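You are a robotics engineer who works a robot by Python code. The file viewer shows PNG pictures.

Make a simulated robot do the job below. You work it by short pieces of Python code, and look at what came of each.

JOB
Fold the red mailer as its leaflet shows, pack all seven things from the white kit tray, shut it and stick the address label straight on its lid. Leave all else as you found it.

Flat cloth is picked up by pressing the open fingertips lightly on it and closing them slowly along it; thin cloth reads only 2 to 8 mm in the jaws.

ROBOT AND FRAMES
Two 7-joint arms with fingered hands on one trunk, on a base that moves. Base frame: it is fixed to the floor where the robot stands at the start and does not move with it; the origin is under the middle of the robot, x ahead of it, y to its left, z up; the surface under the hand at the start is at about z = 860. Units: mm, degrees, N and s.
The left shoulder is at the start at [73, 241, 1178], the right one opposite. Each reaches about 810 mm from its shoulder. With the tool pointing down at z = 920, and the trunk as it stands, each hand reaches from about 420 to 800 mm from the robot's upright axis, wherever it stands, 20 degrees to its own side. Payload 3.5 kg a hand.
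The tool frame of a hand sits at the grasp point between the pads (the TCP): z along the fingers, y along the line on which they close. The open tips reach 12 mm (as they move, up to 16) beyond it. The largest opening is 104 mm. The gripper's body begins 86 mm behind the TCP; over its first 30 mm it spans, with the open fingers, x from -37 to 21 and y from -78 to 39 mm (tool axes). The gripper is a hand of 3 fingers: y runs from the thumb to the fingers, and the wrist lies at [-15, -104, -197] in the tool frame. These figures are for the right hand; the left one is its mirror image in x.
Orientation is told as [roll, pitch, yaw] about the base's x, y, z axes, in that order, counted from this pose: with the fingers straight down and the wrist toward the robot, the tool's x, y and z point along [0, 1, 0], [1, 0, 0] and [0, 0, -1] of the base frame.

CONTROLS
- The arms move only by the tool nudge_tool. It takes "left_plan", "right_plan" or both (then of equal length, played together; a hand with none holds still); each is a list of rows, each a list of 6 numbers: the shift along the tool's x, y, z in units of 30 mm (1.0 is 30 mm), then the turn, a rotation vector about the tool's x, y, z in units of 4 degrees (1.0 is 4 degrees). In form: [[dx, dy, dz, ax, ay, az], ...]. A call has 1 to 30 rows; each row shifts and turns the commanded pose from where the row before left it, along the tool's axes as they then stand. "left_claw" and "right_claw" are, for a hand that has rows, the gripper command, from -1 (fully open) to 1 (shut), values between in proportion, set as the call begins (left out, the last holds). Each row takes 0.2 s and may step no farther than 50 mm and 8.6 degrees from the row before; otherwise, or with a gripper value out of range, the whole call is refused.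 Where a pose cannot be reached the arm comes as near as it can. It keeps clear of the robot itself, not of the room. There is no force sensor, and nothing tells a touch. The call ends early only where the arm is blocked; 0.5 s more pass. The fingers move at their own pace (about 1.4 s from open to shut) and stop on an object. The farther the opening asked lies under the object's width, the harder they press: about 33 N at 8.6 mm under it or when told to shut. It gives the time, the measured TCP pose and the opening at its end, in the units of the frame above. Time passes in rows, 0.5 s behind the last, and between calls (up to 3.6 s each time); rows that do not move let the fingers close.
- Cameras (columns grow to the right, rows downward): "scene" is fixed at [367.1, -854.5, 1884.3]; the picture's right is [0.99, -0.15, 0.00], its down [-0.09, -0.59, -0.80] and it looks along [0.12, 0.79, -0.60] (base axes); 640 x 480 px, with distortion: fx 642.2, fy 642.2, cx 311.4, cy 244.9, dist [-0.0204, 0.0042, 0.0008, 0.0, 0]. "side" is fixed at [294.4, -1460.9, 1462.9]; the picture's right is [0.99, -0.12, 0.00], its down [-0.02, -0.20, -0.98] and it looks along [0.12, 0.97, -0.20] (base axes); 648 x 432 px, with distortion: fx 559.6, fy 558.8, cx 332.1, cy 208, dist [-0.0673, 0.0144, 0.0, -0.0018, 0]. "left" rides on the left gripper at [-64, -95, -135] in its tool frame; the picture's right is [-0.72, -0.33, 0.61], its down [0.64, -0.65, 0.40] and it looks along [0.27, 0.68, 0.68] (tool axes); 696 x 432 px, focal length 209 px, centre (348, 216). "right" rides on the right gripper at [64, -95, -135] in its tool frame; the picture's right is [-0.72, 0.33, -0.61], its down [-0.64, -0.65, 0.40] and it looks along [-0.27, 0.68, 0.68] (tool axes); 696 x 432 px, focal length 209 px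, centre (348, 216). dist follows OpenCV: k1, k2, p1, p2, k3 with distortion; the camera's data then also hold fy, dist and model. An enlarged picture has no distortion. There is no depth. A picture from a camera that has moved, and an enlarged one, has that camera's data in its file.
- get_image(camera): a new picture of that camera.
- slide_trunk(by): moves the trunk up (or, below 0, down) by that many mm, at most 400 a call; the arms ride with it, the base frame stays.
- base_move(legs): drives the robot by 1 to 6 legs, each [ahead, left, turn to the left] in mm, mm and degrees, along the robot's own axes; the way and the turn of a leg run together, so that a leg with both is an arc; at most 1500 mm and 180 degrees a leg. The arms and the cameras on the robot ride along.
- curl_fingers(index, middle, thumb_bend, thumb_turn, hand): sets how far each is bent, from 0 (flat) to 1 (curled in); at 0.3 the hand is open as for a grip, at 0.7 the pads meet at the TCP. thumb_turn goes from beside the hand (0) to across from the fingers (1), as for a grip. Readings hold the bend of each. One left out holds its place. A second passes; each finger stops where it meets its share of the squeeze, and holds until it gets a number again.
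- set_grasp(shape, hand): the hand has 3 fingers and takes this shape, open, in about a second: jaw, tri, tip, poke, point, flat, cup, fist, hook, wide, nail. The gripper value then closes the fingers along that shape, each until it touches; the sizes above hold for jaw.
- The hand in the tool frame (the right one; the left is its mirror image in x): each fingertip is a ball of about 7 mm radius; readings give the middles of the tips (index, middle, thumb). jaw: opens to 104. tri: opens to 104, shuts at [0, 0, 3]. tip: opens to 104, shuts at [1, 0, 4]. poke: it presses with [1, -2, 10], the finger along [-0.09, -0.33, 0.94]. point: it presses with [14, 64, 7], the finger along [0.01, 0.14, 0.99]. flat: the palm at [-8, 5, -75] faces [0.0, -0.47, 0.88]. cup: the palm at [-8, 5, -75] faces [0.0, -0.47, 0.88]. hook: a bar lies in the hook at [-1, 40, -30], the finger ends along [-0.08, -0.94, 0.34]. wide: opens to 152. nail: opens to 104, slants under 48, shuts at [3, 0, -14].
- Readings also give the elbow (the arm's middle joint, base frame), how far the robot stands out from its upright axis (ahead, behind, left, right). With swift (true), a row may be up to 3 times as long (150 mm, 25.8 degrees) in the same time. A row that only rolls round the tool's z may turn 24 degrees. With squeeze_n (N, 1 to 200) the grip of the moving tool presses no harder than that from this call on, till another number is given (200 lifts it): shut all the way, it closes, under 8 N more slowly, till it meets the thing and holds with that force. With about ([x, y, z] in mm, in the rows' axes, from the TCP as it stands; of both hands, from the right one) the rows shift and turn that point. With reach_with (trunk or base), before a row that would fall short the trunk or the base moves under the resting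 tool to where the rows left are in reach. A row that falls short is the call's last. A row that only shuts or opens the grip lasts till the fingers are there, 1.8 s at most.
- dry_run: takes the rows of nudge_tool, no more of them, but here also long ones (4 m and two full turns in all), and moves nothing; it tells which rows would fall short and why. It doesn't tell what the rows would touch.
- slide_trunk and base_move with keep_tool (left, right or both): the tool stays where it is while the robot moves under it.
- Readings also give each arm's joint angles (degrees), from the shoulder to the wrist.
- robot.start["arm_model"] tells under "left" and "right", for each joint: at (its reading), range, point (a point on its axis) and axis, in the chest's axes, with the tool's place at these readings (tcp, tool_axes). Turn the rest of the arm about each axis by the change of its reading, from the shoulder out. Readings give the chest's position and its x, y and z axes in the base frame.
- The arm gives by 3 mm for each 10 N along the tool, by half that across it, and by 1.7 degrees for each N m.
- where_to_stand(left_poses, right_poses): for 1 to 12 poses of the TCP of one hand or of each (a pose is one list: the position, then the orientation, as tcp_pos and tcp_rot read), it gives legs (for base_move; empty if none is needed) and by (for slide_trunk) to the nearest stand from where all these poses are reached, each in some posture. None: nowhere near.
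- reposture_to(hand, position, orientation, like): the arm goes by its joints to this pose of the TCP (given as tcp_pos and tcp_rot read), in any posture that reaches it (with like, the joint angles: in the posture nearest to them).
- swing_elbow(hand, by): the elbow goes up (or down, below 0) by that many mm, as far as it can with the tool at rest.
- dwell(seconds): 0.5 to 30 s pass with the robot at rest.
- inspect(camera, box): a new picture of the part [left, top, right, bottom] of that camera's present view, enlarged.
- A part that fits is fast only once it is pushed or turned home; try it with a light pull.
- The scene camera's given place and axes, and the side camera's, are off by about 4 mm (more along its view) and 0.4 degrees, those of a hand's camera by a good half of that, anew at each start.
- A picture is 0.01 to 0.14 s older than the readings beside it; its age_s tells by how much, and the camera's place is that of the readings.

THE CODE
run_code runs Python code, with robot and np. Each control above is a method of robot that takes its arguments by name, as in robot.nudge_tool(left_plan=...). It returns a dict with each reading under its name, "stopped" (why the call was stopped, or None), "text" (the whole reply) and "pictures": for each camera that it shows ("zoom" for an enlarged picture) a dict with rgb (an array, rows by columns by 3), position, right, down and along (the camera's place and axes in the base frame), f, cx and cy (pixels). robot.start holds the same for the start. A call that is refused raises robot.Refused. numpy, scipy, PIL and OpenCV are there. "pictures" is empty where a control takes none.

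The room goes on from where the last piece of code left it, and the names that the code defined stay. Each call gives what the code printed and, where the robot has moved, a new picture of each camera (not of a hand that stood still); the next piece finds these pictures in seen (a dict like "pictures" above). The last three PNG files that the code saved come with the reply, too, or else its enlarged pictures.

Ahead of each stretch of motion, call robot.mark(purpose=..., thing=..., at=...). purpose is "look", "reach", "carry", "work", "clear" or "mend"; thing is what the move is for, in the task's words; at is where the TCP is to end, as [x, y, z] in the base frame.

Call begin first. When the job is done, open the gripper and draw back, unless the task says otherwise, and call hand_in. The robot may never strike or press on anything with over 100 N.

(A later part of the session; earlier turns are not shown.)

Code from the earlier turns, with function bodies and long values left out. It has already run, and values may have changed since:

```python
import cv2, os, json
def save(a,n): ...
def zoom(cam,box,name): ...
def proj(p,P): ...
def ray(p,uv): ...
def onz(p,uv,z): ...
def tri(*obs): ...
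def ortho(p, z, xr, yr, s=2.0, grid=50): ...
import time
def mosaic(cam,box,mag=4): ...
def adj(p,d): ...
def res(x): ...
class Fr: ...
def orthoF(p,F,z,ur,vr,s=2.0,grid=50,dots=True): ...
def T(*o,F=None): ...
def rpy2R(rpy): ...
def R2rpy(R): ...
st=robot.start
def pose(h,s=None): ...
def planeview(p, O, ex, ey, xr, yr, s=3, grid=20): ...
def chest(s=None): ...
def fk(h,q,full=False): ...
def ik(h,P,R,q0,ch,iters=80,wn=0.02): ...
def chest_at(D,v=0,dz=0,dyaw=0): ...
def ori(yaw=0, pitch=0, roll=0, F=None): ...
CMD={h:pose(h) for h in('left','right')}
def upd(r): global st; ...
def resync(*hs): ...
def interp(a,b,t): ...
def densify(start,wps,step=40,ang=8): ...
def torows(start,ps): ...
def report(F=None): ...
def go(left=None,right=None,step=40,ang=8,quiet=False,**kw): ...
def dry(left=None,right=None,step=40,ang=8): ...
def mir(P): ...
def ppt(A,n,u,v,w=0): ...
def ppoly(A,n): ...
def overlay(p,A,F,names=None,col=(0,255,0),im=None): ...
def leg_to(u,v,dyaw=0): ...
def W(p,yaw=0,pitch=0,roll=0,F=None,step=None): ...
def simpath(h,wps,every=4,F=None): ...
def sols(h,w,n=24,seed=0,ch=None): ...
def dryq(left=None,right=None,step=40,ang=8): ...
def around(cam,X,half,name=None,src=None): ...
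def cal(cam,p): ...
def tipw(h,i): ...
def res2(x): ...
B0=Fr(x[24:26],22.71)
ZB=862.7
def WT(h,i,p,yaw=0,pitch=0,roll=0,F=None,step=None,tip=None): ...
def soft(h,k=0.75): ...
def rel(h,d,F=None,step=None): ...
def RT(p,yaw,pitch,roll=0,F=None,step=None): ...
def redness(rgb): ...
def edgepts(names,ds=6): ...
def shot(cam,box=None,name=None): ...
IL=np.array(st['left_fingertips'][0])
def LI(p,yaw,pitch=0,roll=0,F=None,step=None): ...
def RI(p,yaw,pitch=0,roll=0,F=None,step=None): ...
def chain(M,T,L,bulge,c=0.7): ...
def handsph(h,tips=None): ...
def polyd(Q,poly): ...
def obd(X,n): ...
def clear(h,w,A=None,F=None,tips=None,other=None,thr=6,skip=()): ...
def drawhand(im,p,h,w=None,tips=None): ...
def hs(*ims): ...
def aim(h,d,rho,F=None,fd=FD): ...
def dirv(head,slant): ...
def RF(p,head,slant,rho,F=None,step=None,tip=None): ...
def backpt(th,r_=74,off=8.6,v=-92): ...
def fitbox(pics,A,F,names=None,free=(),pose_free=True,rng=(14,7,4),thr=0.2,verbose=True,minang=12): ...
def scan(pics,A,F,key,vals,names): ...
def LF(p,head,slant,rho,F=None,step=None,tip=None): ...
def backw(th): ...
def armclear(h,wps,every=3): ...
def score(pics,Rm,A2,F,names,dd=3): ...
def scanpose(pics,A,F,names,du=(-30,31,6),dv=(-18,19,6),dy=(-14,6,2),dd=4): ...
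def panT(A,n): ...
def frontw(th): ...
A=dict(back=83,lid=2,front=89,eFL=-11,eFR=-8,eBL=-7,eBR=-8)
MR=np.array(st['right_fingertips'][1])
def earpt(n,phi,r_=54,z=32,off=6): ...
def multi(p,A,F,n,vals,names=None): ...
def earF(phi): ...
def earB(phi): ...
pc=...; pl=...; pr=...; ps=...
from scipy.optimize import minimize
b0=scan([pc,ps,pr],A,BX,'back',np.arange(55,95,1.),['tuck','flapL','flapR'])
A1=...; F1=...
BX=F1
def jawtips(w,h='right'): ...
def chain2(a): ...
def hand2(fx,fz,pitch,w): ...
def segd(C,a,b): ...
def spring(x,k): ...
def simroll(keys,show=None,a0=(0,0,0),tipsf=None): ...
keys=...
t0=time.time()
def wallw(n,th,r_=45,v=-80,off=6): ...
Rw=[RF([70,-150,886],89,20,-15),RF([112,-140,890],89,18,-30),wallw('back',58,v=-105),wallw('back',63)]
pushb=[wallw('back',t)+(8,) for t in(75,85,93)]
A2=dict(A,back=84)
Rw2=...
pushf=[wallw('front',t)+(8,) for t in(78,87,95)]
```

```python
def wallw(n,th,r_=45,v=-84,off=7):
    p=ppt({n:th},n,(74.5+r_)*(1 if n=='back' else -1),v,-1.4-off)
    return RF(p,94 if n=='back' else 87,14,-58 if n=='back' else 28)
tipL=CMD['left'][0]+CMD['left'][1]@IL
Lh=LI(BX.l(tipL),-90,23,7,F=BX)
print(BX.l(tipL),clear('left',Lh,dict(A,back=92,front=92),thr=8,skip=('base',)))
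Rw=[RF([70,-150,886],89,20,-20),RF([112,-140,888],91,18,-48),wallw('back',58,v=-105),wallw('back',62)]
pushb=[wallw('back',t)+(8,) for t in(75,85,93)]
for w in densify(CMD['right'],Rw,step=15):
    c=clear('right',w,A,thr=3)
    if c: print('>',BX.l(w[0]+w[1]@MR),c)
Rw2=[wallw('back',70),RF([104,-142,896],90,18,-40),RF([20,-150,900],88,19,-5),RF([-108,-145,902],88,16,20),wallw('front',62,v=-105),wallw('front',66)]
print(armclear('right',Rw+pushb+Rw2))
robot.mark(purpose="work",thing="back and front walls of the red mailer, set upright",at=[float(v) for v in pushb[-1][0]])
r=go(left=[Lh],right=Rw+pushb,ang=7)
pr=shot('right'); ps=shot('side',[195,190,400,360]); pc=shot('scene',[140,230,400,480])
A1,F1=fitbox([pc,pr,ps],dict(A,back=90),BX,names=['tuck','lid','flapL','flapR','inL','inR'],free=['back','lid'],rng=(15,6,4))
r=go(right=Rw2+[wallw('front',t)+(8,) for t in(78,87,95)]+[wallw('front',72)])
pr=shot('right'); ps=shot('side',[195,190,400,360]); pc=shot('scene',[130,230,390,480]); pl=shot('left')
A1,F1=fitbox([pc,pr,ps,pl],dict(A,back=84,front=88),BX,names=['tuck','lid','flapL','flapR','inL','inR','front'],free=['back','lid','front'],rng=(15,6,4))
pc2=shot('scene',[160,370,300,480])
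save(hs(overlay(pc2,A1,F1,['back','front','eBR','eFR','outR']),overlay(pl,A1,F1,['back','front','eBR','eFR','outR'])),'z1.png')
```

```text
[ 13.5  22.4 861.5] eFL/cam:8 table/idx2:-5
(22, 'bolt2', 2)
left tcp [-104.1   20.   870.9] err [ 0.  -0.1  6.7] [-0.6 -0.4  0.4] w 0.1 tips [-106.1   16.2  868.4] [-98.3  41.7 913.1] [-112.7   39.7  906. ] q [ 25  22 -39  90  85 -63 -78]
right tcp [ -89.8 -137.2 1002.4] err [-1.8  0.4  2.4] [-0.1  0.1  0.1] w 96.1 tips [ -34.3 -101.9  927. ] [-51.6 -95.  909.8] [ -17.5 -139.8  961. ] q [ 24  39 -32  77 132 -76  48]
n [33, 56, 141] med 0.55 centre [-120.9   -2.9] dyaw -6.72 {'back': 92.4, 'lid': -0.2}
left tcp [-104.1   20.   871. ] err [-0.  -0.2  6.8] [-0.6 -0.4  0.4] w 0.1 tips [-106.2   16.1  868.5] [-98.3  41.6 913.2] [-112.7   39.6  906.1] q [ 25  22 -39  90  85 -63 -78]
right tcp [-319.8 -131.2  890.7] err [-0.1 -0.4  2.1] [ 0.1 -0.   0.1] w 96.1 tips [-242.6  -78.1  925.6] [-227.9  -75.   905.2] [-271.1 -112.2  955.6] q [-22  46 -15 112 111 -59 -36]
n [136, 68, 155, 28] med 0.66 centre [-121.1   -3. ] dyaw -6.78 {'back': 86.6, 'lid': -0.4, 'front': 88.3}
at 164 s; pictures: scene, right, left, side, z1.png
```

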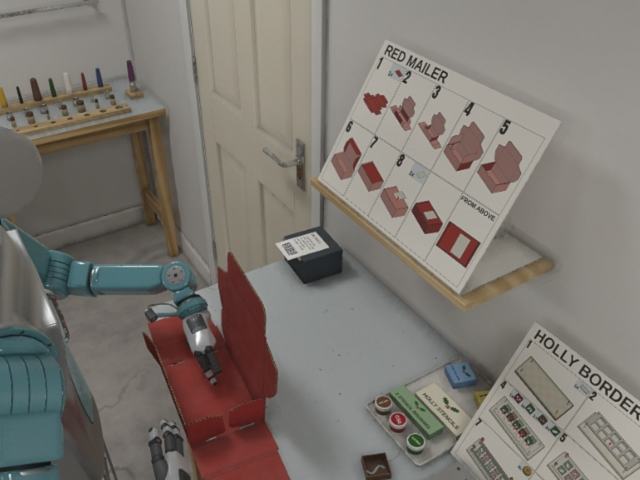

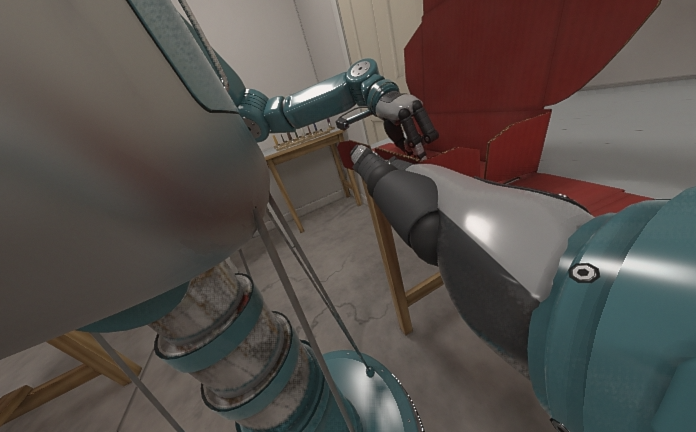

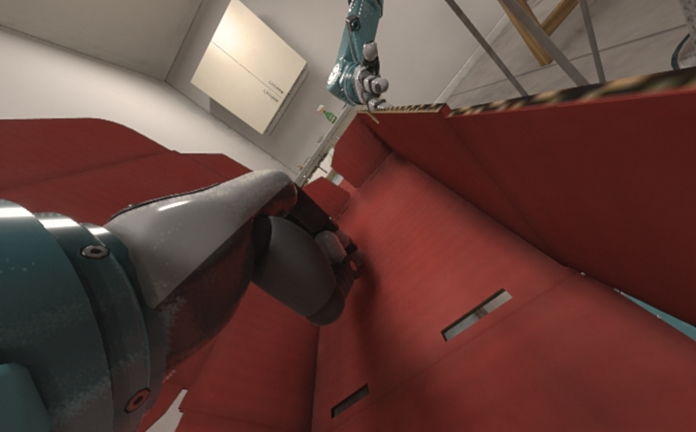

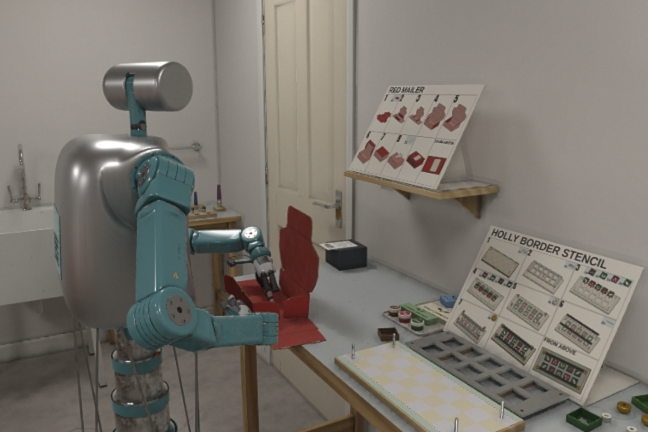

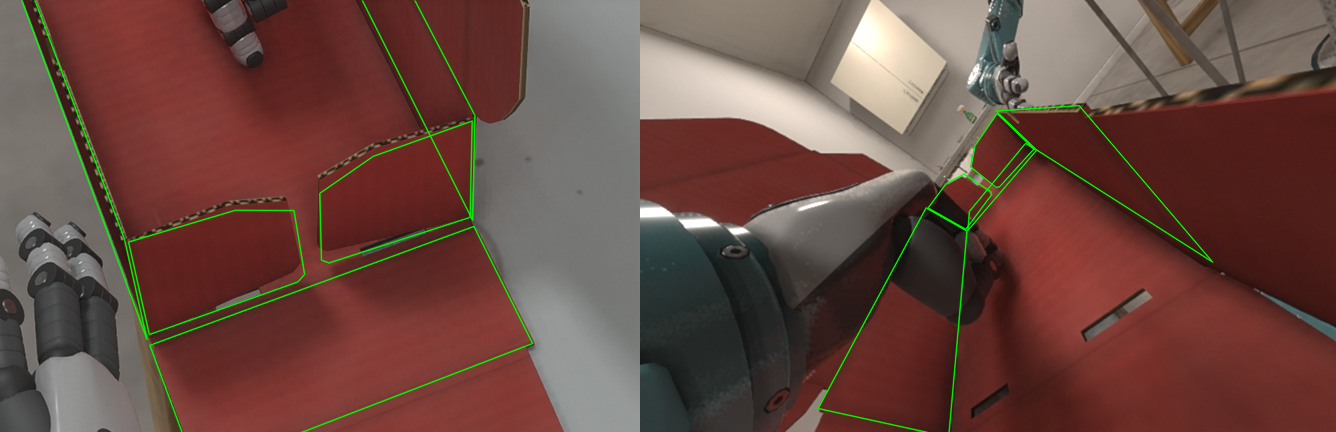

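```python
BX=F1; A.update(back=86.6,lid=0,front=87.5,eFR=92,eBR=92)
keys=[(-105,-54,52,52),(-105,-20,52,52),(-100,15,52,52),(-86,48,53,52),(-64,75,55,52),(-40,90,55,52),(-14,96,54,52),(8,98,50,52),(28,94,41,52),(43,85,29,52),(53,72,16,52),(55,57,5,52),(47,44,-4,42),(36,37,-9,31),(25,34,-12,20),(16,33,-14,11)]
simroll(keys)
def sidew(h,k,u=None,yaw=None,F=None):
    x,z,p,w=k; sg=1 if h=='left' else -1
    u=np.interp(z,[40,85],[-38,-2]) if u is None else u
    yaw=np.interp(u,[-38,-2],[82,90]) if yaw is None else yaw
    t=jawtips(w,h)[1]*[0,1,1]
    return WT(h,1,[u,sg*(115.5-x),ZB+z],-sg*yaw,p,0,F or BX,tip=t)
SW=[sidew('right',k,None if i<7 else -2) for i,k in enumerate(keys)]
for k,w in zip(keys,SW): print(k,clear('right',w,{n:A[n] for n in A},tips=jawtips(k[3]),thr=9,other=(pose('left'),),skip=('outR','inR','stripR')))
ent=[RF([-125,-215,895],88,12,45),(sidew('right',(-112,-45,52,52),-125,82))]
print('shape at',clear('right',ent[0],A,tips=jawtips(104),thr=15))
for w in densify(ent[0],[ent[1],SW[0]]): print('>',clear('right',w,A,tips=jawtips(80),thr=8))
print(armclear('right',ent+SW)); simpath('right',ent+SW,every=8); dryq(right=ent+SW)
```

```text
[-105.  -20.   52.   52.] [13.  3.  2.] [(0, 'mid2', 34.0), (2, 'mid0', -0.1)]
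[-100.   15.   52.   52.] [23.  8.  7.] [(0, 'mid2', 28.7), (2, 'mid0', -0.2)]
[-86.  48.  53.  52.] [36. 10.  7.] [(0, 'idx2', 22.1), (2, 'mid1', -0.3)]
[-64.  75.  55.  52.] [47. 18. 15.] [(0, 'idx2', 21.3), (2, 'mid1', -0.3)]
[-40.  90.  55.  52.] [65. 16. 10.] [(0, 'idx2', 20.8), (2, 'mid2', -0.5)]
[-14.  96.  54.  52.] [80. 19. 12.] [(0, 'idx2', 19.4), (2, 'idx2', -0.6)]
[ 8. 98. 50. 52.] [90. 22. 15.] [(0, 'idx2', 21.5), (2, 'idx2', -0.7)]
[28. 94. 41. 52.] [84. 43. 36.] [(0, 'thb2', 7.4), (2, 'idx2', -0.7)]
[43. 85. 29. 52.] [83. 50. 44.] [(0, 'thb2', -0.4), (2, 'idx2', -0.7)]
[53. 72. 16. 52.] [88. 55. 50.] [(0, 'thb2', -0.5), (2, 'idx2', -0.7)]
[55. 57.  5. 52.] [88. 62. 57.] [(0, 'thb2', -0.7), (2, 'idx2', -0.8)]
[47. 44. -4. 42.] [90. 70. 66.] [(0, 'thb2', -1.1), (2, 'idx2', -0.9)]
[36. 37. -9. 31.] [89. 80. 71.] [(0, 'thb2', -1.5), (2, 'idx2', -1.1)]
[ 25.  34. -12.  20.] [89. 95. 70.] [(0, 'thb2', -2.1), (2, 'idx2', -1.3)]
[ 16.  33. -14.  11.] [ 88. 100.  78.] [(0, 'thb2', -2.5), (2, 'idx2', -1.4)]
(-105, -54, 52, 52) 
(-105, -20, 52, 52) 
(-100, 15, 52, 52) 
(-86, 48, 53, 52) 
(-64, 75, 55, 52) 
(-40, 90, 55, 52) 
(-14, 96, 54, 52) 
(8, 98, 50, 52) 
(28, 94, 41, 52) 
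(43, 85, 29, 52) 
(53, 72, 16, 52) eFR/thb2:8
(55, 57, 5, 52) eFR/thb2:8
(47, 44, -4, 42) eBR/thb2:8 eFR/thb2:6
(36, 37, -9, 31) eBR/thb2:7 eFR/thb2:6
(25, 34, -12, 20) eBR/thb2:7 eFR/thb2:5
(16, 33, -14, 11) eBR/mid2:3 eBR/thb2:7 eFR/idx2:3 eFR/thb2:5
shape at 
> 
> 
> 
> 
> 
> 
> 
> 
> inR/idx0:5 inR/idx1:5 inR/mid0:-10 inR/mid1:-9
> inR/idx0:2 inR/idx1:3 inR/mid0:-7 inR/mid1:-6
(29, 'bolt2', 19)
  0 e 0 m 35 [-26  47 -10 109 114 -62 -45] elb [-523. -454. 1084.] wr [-288. -371.  957.]
  8 e 0 m 27 [ -23   29    9   80  118  -88 -109] elb [-538. -388. 1036.] wr [-323. -459.  871.]
  16 e 0 m 27 [  -9   26   10   84  119  -88 -104] elb [-475. -374. 1012.] wr [-218. -440.  922.]
  24 e 0 m 37 [  4  29 -10 107  96 -70 -72] elb [-414. -381. 1015.] wr [-144. -310. 1038.]
  32 e 0 m 28 [ 31  34 -45 116  58 -82 -28] elb [-303. -387. 1057.] wr [-129. -177. 1118.]
  34 e 0 m 29 [ 36  35 -51 115  57 -83 -24] elb [-289. -391. 1069.] wr [-128. -168. 1119.]
every row is in reach
at 164 s; pictures: scene, side
```

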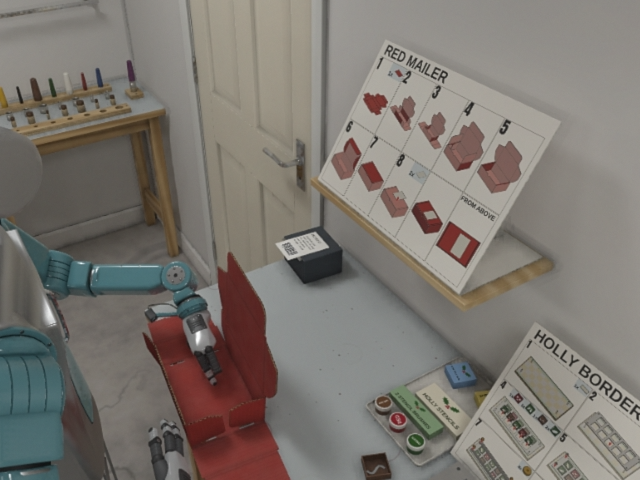

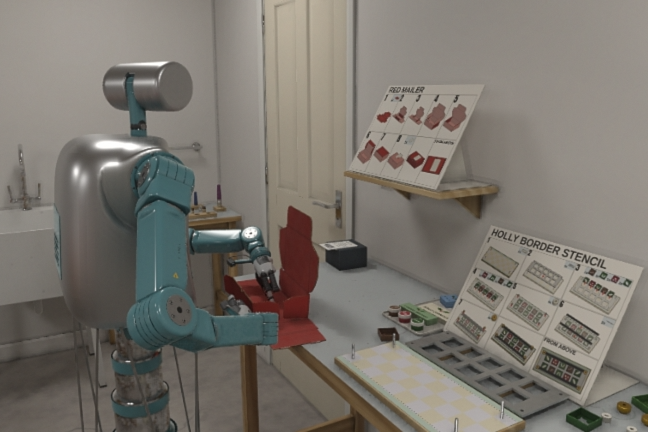

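```python
keys[0]=(-105,-63,52,52); SW=[sidew('right',k,None if i<7 else -2) for i,k in enumerate(keys)]
robot.mark(purpose="reach",thing="right side wall of the red mailer",at=[float(v) for v in SW[0][0]])
r=go(right=[ent[0]],quiet=True)
r=upd(robot.set_grasp(shape='jaw',hand='right'))
r=go(right=[sidew('right',(-110,-58,52,52),-120,82),SW[0]],left=[rel('left',[0,0,-5],step=2)],right_claw=0.0); print(st['right_fingertips'])
robot.mark(purpose="work",thing="right side wall of the red mailer, folded up",at=[float(v) for v in SW[7][0]])
r=go(right=SW[1:8],step=16); print(st['right_fingertips'])
pr=shot('right'); ps=shot('side',[195,190,400,360]); pc=shot('scene',[130,230,390,480]); pl=shot('left')
A1,F1=fitbox([pc,pr,ps,pl],A,BX,names=['tuck','lid','flapL','flapR','inL','front'],free=['back','front'],rng=(10,6,4))
A1.update(outR=88,stripR=22,inR=15)
save(hs(overlay(pr,A1,F1,['outR','stripR','inR','eBR','eFR']),overlay(pl,A1,F1,['outR','stripR','inR','eBR','eFR'])),'z1.png')
```

```text
left tcp [-104.1   20.   870.8] err [ 0.  -0.1 11.6] [-0.9 -0.4  0.4] w 0.1 tips [-106.1   16.2  868.3] [-98.4  41.9 912.9] [-112.7   39.9  905.8] q [ 25  22 -39  90  85 -63 -78]
right tcp [-191.4 -236.8  780.1] err [-0.6  3.4  4.3] [ 0.   0.1 -0.1] w 52.3 tips [-190.8 -212.7  803.9] [-174.6 -216.8  803.9] [-197.1 -254.1  751.6] q [   3   27   -3   49  122  -93 -128]
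[[5.6, 33.2, 3.8], [-11.1, 33.3, 4.0], [1.0, -33.7, 3.2]]
left tcp [-104.1   19.6  870.8] err [ 0.  -0.5 11.6] [-0.9 -0.4  0.4] w 0.1 tips [-106.1   15.7  868.3] [-98.3  41.5 912.9] [-112.7   39.5  905.8] q [ 25  22 -39  90  85 -63 -78]
right tcp [-136.4 -136.   940.7] err [ 2.3 -2.3  3.1] [ 0.4 -0.2  0.2] w 51.1 tips [-139.3 -112.7  961.4] [-123.1 -114.3  963.6] [-139.4 -154.8  912.7] q [  2  30  -7  96 117 -74 -91]
[[5.5, 30.5, 4.4], [-10.8, 32.3, 3.2], [1.0, -33.7, 3.2]]
n [127, 16, 118, 12] med 0.51 centre [-122.6   -3.2] dyaw -6.98 {'back': 86.0, 'front': 89.5}
at 174 s; pictures: scene, right, side, z1.png
```

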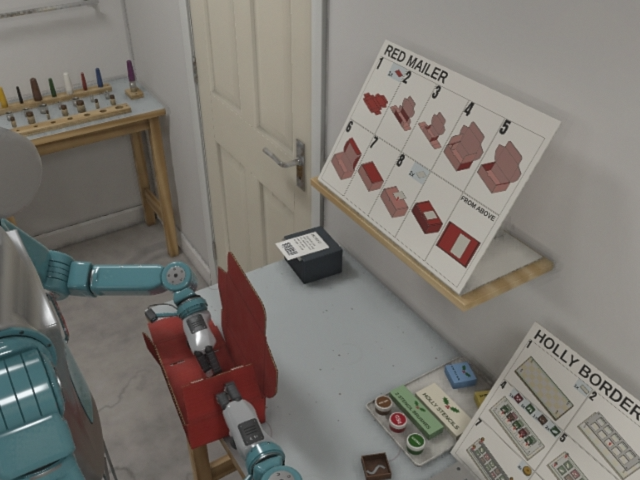

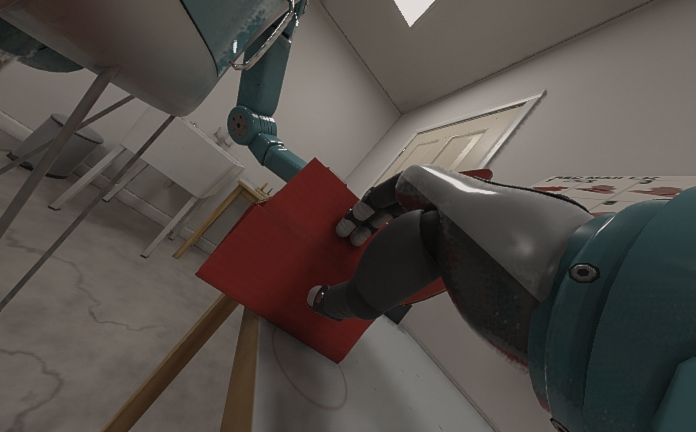

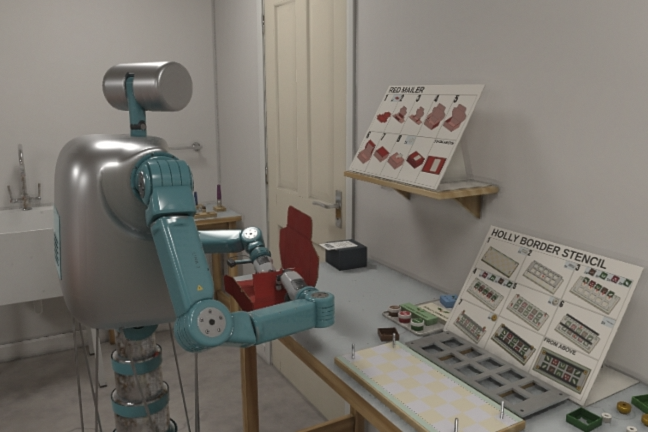

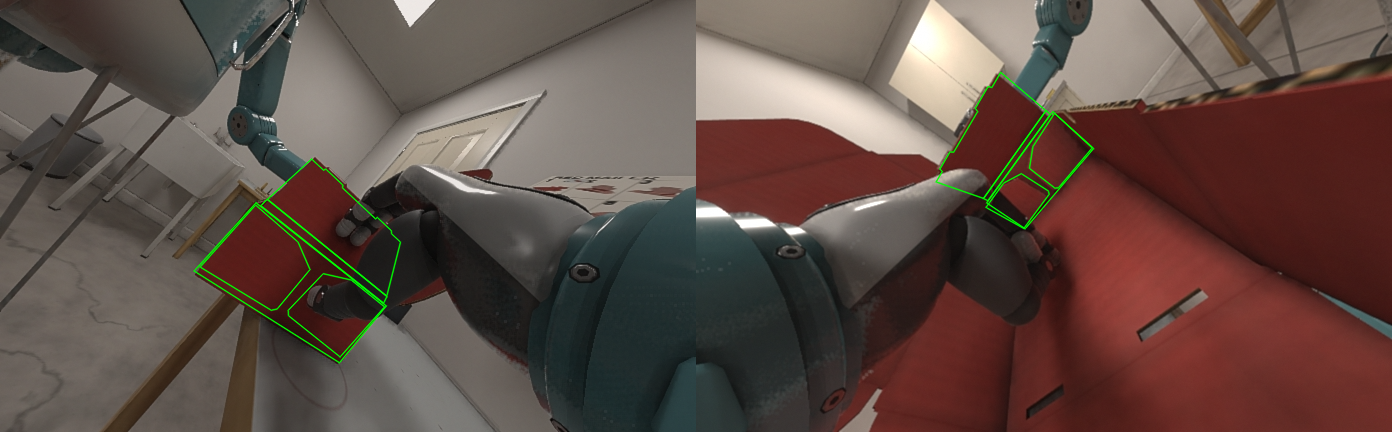

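```python
CMD['right']=(CMD['right'][0]+np.array([0,0,2.3]),CMD['right'][1])
BX=Fr(B0.w([-121.8,-3.0,0]),B0.yaw-6.85)
SW=[sidew('right',k,None if i<7 else -2) for i,k in enumerate(keys)]
robot.mark(purpose="work",thing="right inner side panel, rolled over the ears",at=[float(v) for v in SW[-1][0]])
r=go(right=SW[8:12],step=10,ang=5); print(st['right_fingertips'],[BX.l(tipw('right',i))-[0,-115.5,ZB] for i in range(3)])
pr=shot('right',[180,130,470,400]); pl=shot('left',[230,80,440,250]); pc=shot('scene',[150,350,300,470])
A1=dict(A,outR=89,stripR=62,inR=57)
nn=['outR','stripR','inR','eBR','eFR']
save(hs(pr['rgb'],pl['rgb']),'z1.png'); save(hs(overlay(pc,A1,BX,nn),overlay(pl,A1,BX,nn)),'z2.png')
```

```text
left tcp [-104.1   20.   870.7] err [ 0.  -0.1 11.5] [-0.9 -0.4  0.4] w 0.1 tips [-106.4   14.4  868.1] [-98.4  41.9 912.8] [-112.7   39.9  905.7] q [ 25  22 -39  89  85 -63 -79]
right tcp [-136.6  -95.1  922.5] err [-1.6  1.   1.9] [ 0.2 -0.4  0. ] w 52.7 tips [-138.6  -61.2  921.5] [-122.4  -62.3  921.6] [-141.5 -128.1  916.3] q [ 22  36 -34 117  67 -73 -37]
[[6.0, 33.2, 4.0], [-10.2, 34.1, 4.1], [1.0, -33.7, 3.2]] [array([-9.7, 55.7, 58.8]), array([ 6.5, 56.6, 58.9]), array([ -4.7, -11. ,  53.6])]
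at 176 s; pictures: scene, right, side, z1.png, z2.png
```

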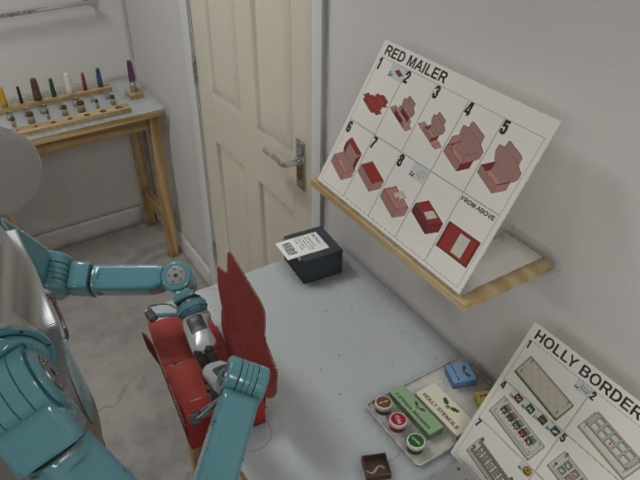

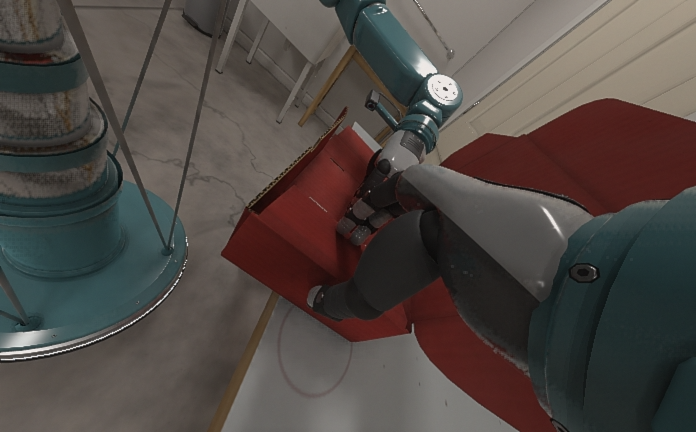

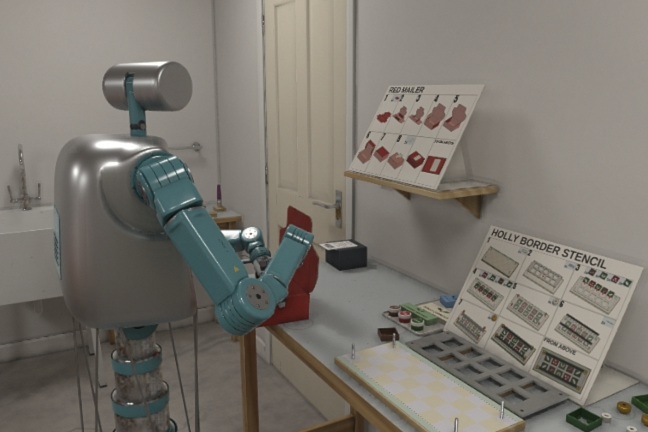

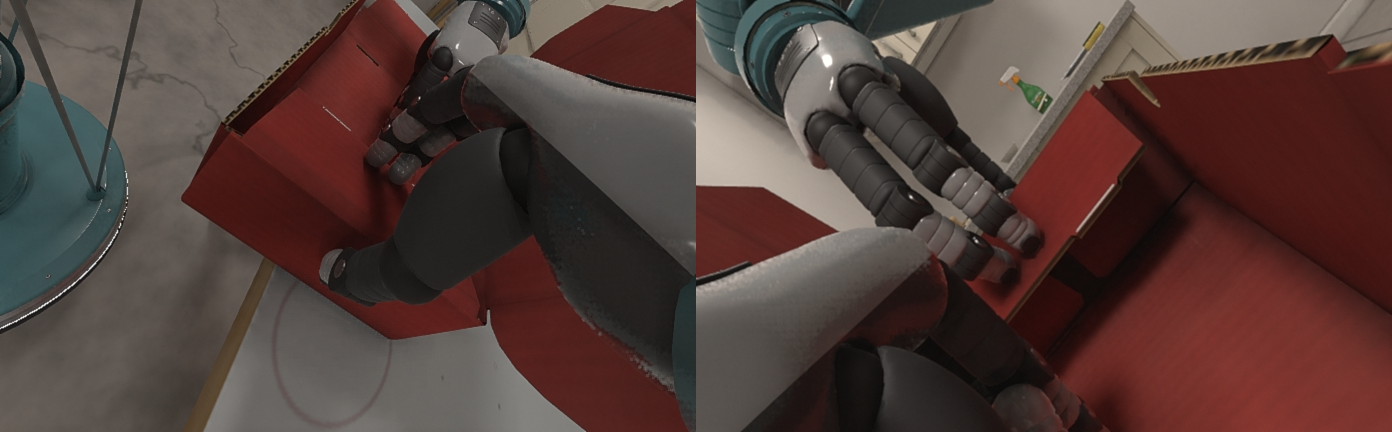

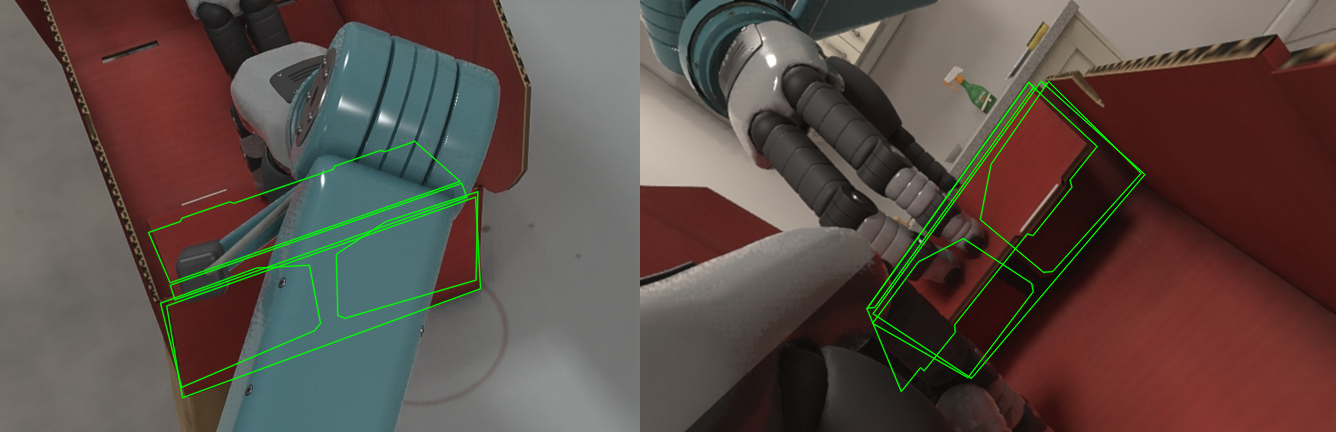

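```python
for i in (12,13,14):
    r=go(right=[SW[i]],step=9,ang=5,right_claw=1-2*keys[i][3]/104,quiet=True)
    print(st['right_grip_width'],[BX.l(tipw('right',j))-[0,-115.5,ZB] for j in range(3)],(pose('right')[0]-CMD['right'][0])@BX.R)
pr=shot('right',[180,130,470,400]); pl=shot('left',[280,90,440,230]); pc=shot('scene',[150,350,300,470])
A1=dict(A,outR=89,stripR=88,inR=75)
save(hs(pr['rgb'],pl['rgb']),'z1.png'); save(hs(overlay(pr,A1,BX,nn),overlay(pl,A1,BX,nn)),'z2.png')
```

```text
40.3 [array([-7.6, 44.2, 47.2]), array([ 9.5, 47.1, 47.6]), array([-3.4, -7.3, 50.8])] [0.3 0.5 2.6]
32.2 [array([-7.2, 32.9, 39.1]), array([ 9.6, 35.2, 39.1]), array([-1.3, -7.5, 46.3])] [ 0.5 -0.7  1.4]
24.2 [array([-7.3, 22.5, 39.8]), array([ 9.4, 24.3, 39.5]), array([-2.3, -6.1, 46.2])] [0.3 0.4 3.6]
at 179 s; pictures: scene, right, side, z1.png, z2.png
```

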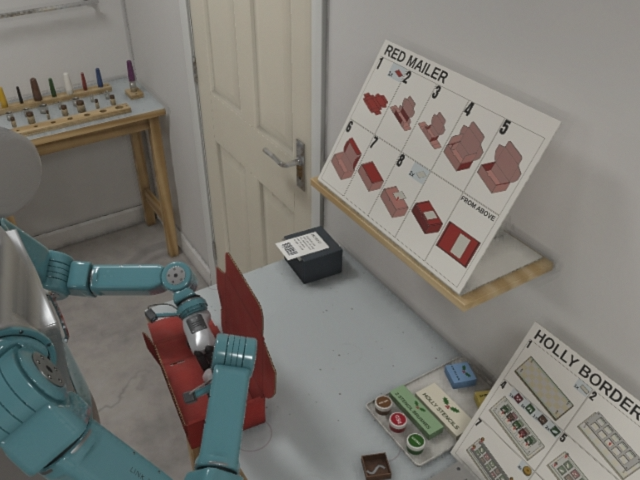

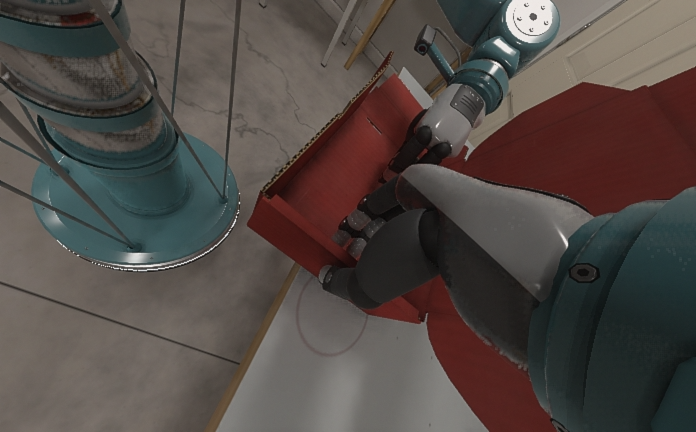

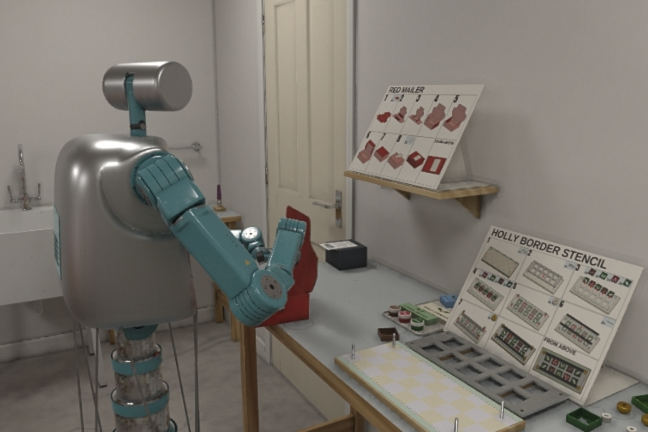

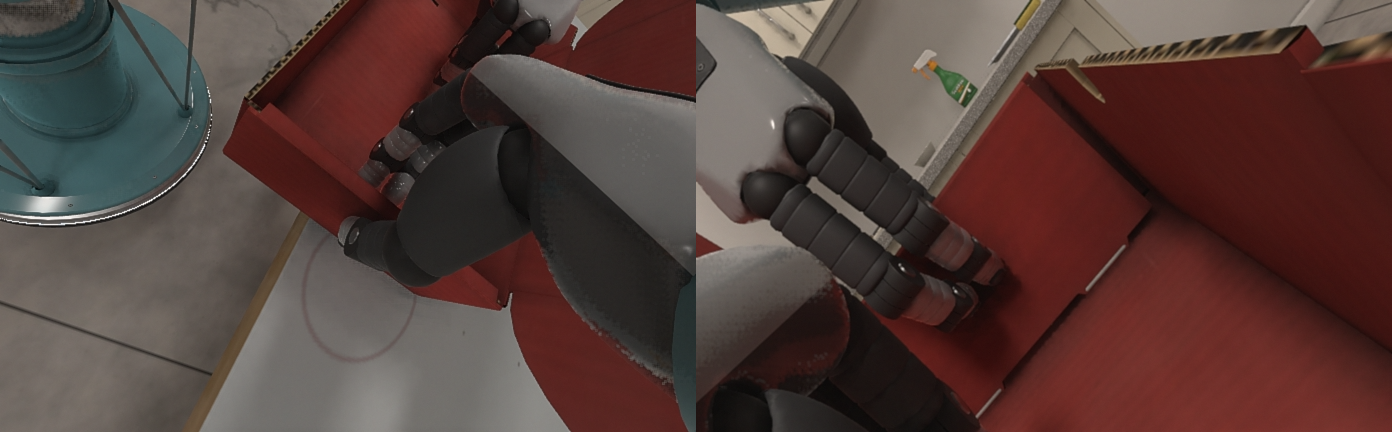

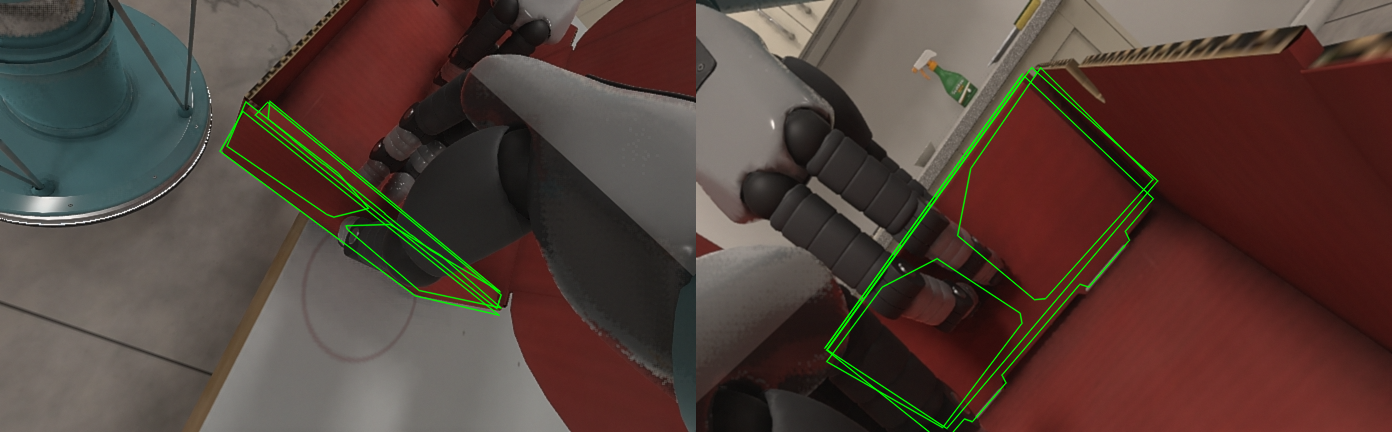

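```python
r=go(right=[sidew('right',(18.5,31,-14,11),-2)],step=4,ang=5,right_claw=1.0,quiet=True)
r=upd(robot.dwell(seconds=1.0))
print(st['right_grip_width'],[BX.l(tipw('right',j))-[0,-115.5,ZB] for j in range(3)],(pose('right')[0]-CMD['right'][0])@BX.R)
pr=shot('right',[180,130,470,400]); pl=shot('left',[300,100,420,220])
A1=dict(A,outR=90,stripR=90,inR=90)
save(hs(pr['rgb'],pl['rgb']),'z1.png'); save(hs(overlay(pr,A1,BX,nn),overlay(pl,A1,BX,nn)),'z2.png')
```

```text
19.2 [array([-8.3, 22.2, 38.3]), array([ 8.1, 25.5, 38.9]), array([-2.6, -5.8, 45.5])] [-1.   3.6  6.7]
at 181 s; pictures: scene, right, side, z1.png, z2.png
```

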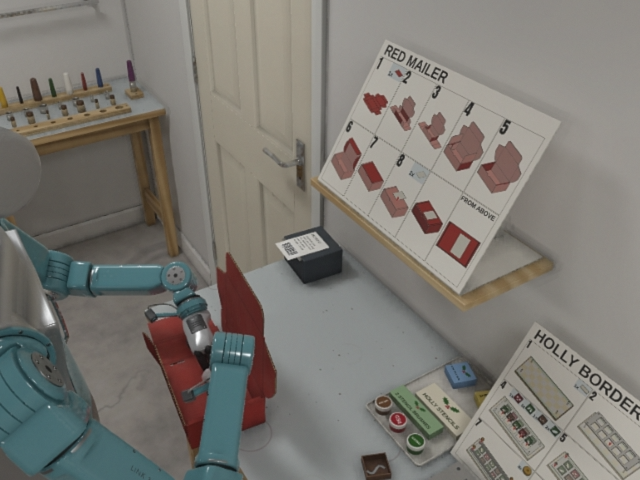

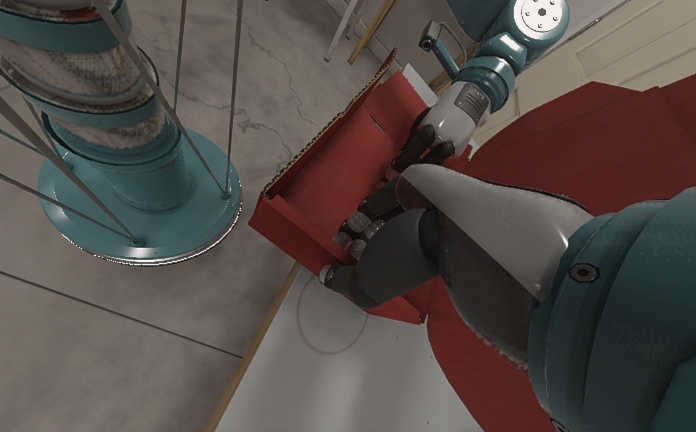

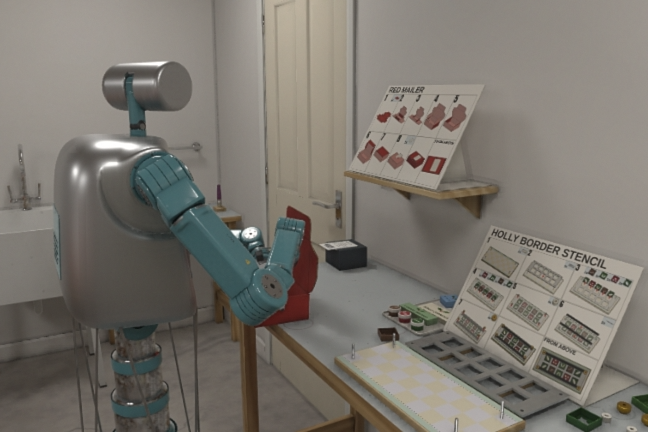

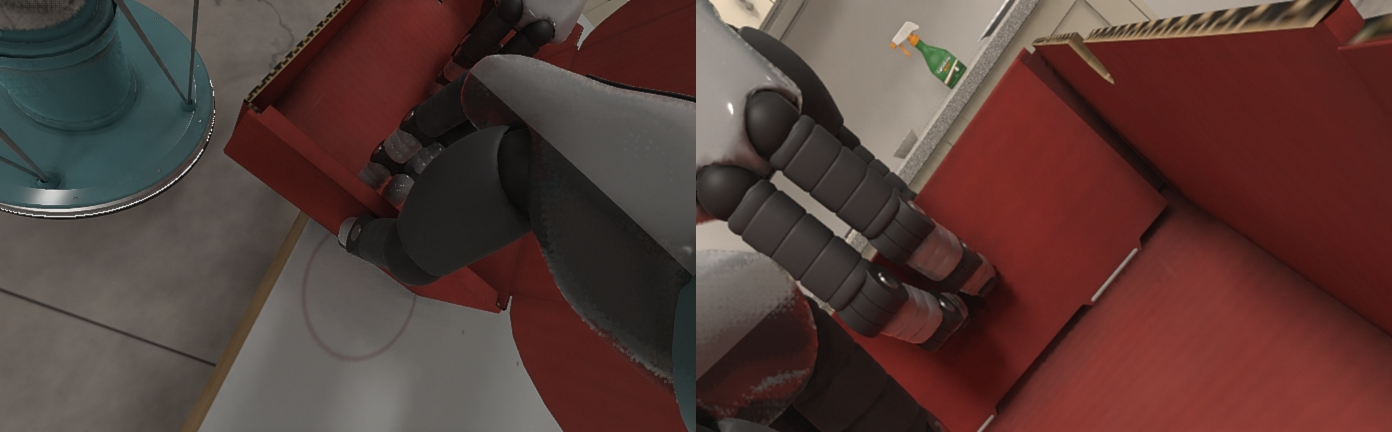

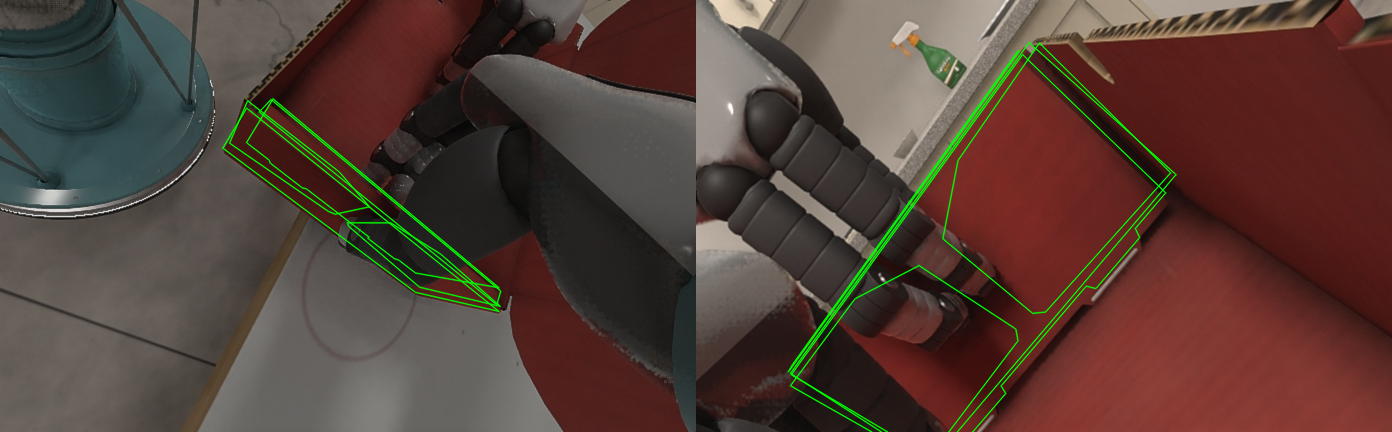

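```python
def state(h='right'):
    sg=1 if h=='left' else -1
    print(st[h+'_grip_width'],[(BX.l(tipw(h,j))-[0,sg*115.5,ZB])*[1,-sg,1] for j in range(3)],(pose(h)[0]-CMD[h][0])@BX.R)
r=go(right=[sidew('right',(19,38,-12,11),-2),sidew('right',(19,43,-8,11),-2)],step=2.5,ang=2,quiet=True)
state()
pr=shot('right',[180,130,470,400]); pl=shot('left',[300,100,420,220])
save(hs(pr['rgb'],pl['rgb']),'z1.png')
```

```text
10.9 [array([-8.1, 11.9, 41.1]), array([ 6.8, 12.8, 41.9]), array([-2.9, -6. , 44.4])] [-0.7 -2.6 -4. ]
at 183 s; pictures: scene, right, side, z1.png
```

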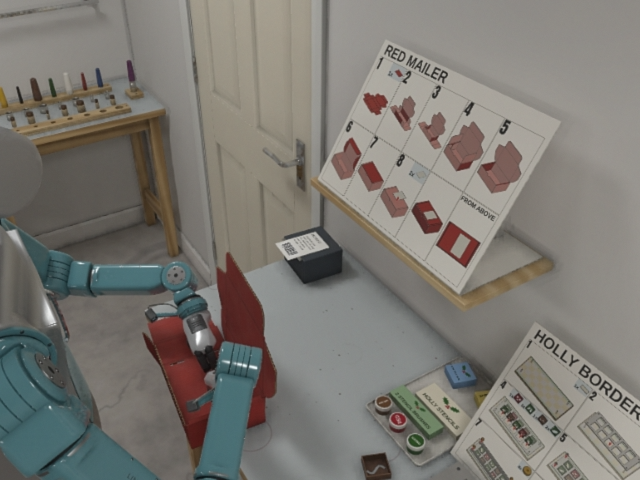

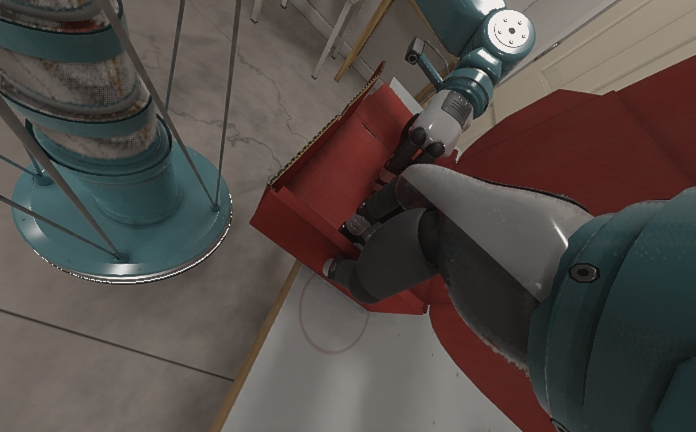

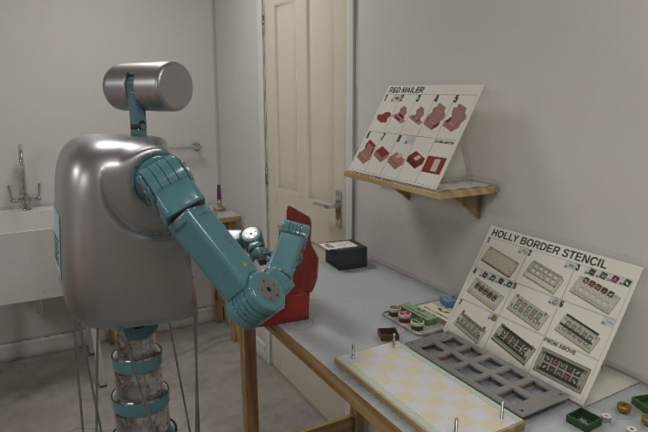

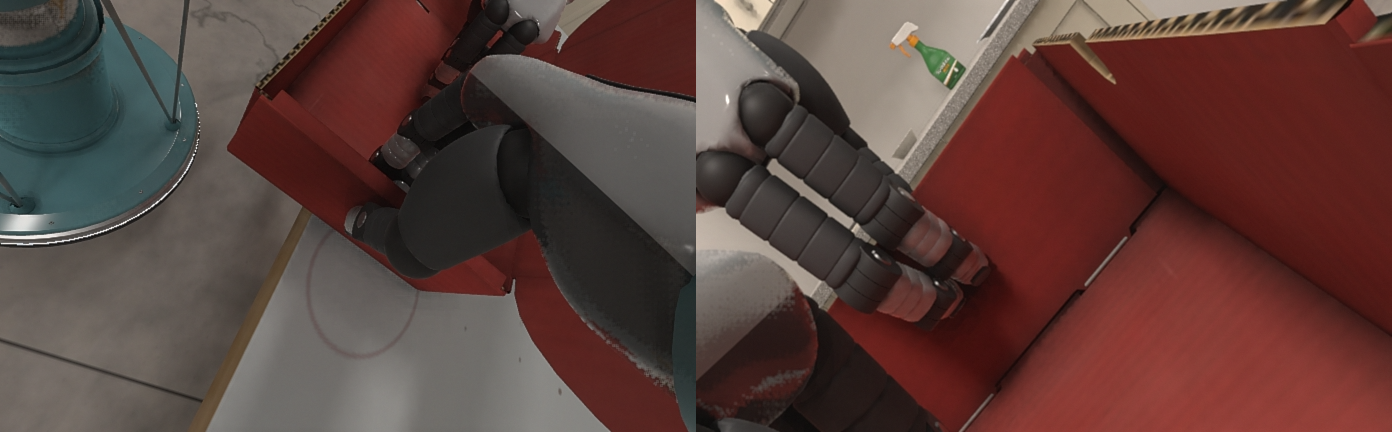

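```python
pl0=shot('left',[345,135,405,195])
r=go(right=[sidew('right',(15,33,-12,11),-2)],step=3,ang=2,quiet=True)
state()
pl=shot('left',[345,135,405,195])
save(hs(pl0['rgb'],pl['rgb']),'z1.png')
pr=shot('right',[215,160,335,260],'z2.png')
```

```text
11.3 [array([-7.3, 11.4, 39.6]), array([ 8.1, 12.6, 41. ]), array([-2.1, -6.3, 43.9])] [0.1 0.7 4.1]
at 184 s; pictures: scene, side, z1.png, z2.png
```

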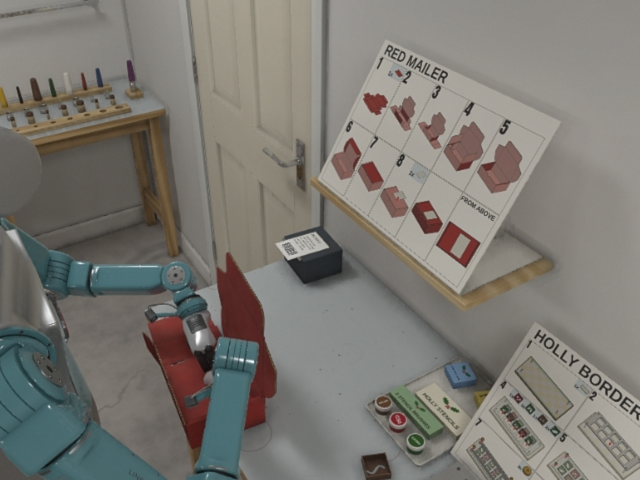

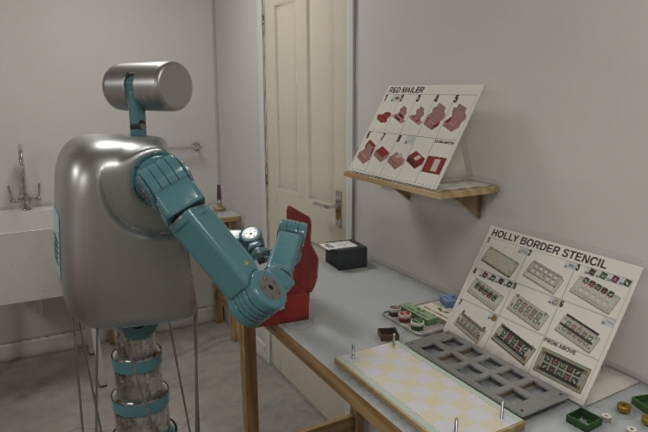

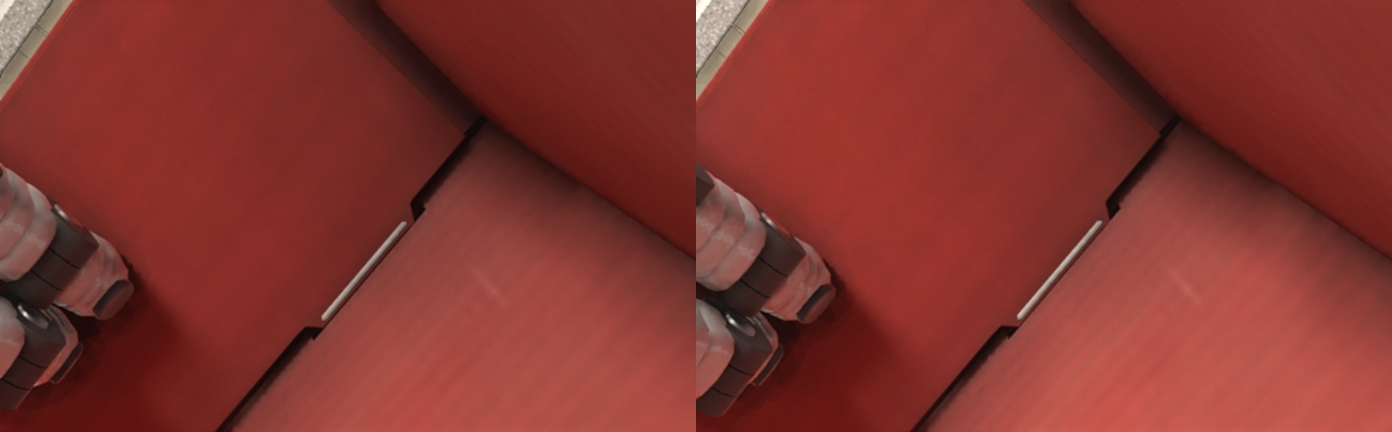

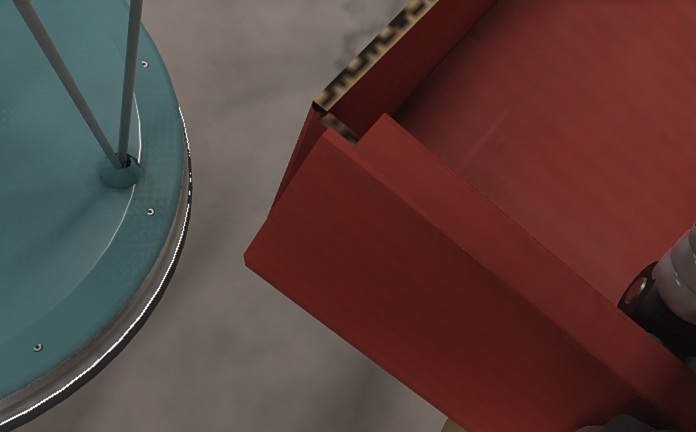

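```python
r=go(right=[sidew('right',(26,38,-10,34),-2)],step=6,right_claw=1-2*34/104,quiet=True)
r=upd(robot.dwell(seconds=0.5)); state()
pl=shot('left',[300,100,420,220]); pl2=shot('left',[345,135,405,195])
save(hs(pl['rgb'],pl2['rgb']),'z1.png')
pr=shot('right',[200,130,460,380],'z2.png')
```

```text
33.0 [array([-8.5, 24.5, 38.4]), array([ 8.4, 25.3, 38.5]), array([ -2.2, -23.5,  48.1])] [-0.7 -0.7  0.7]
at 186 s; pictures: scene, right, side, z1.png, z2.png
```

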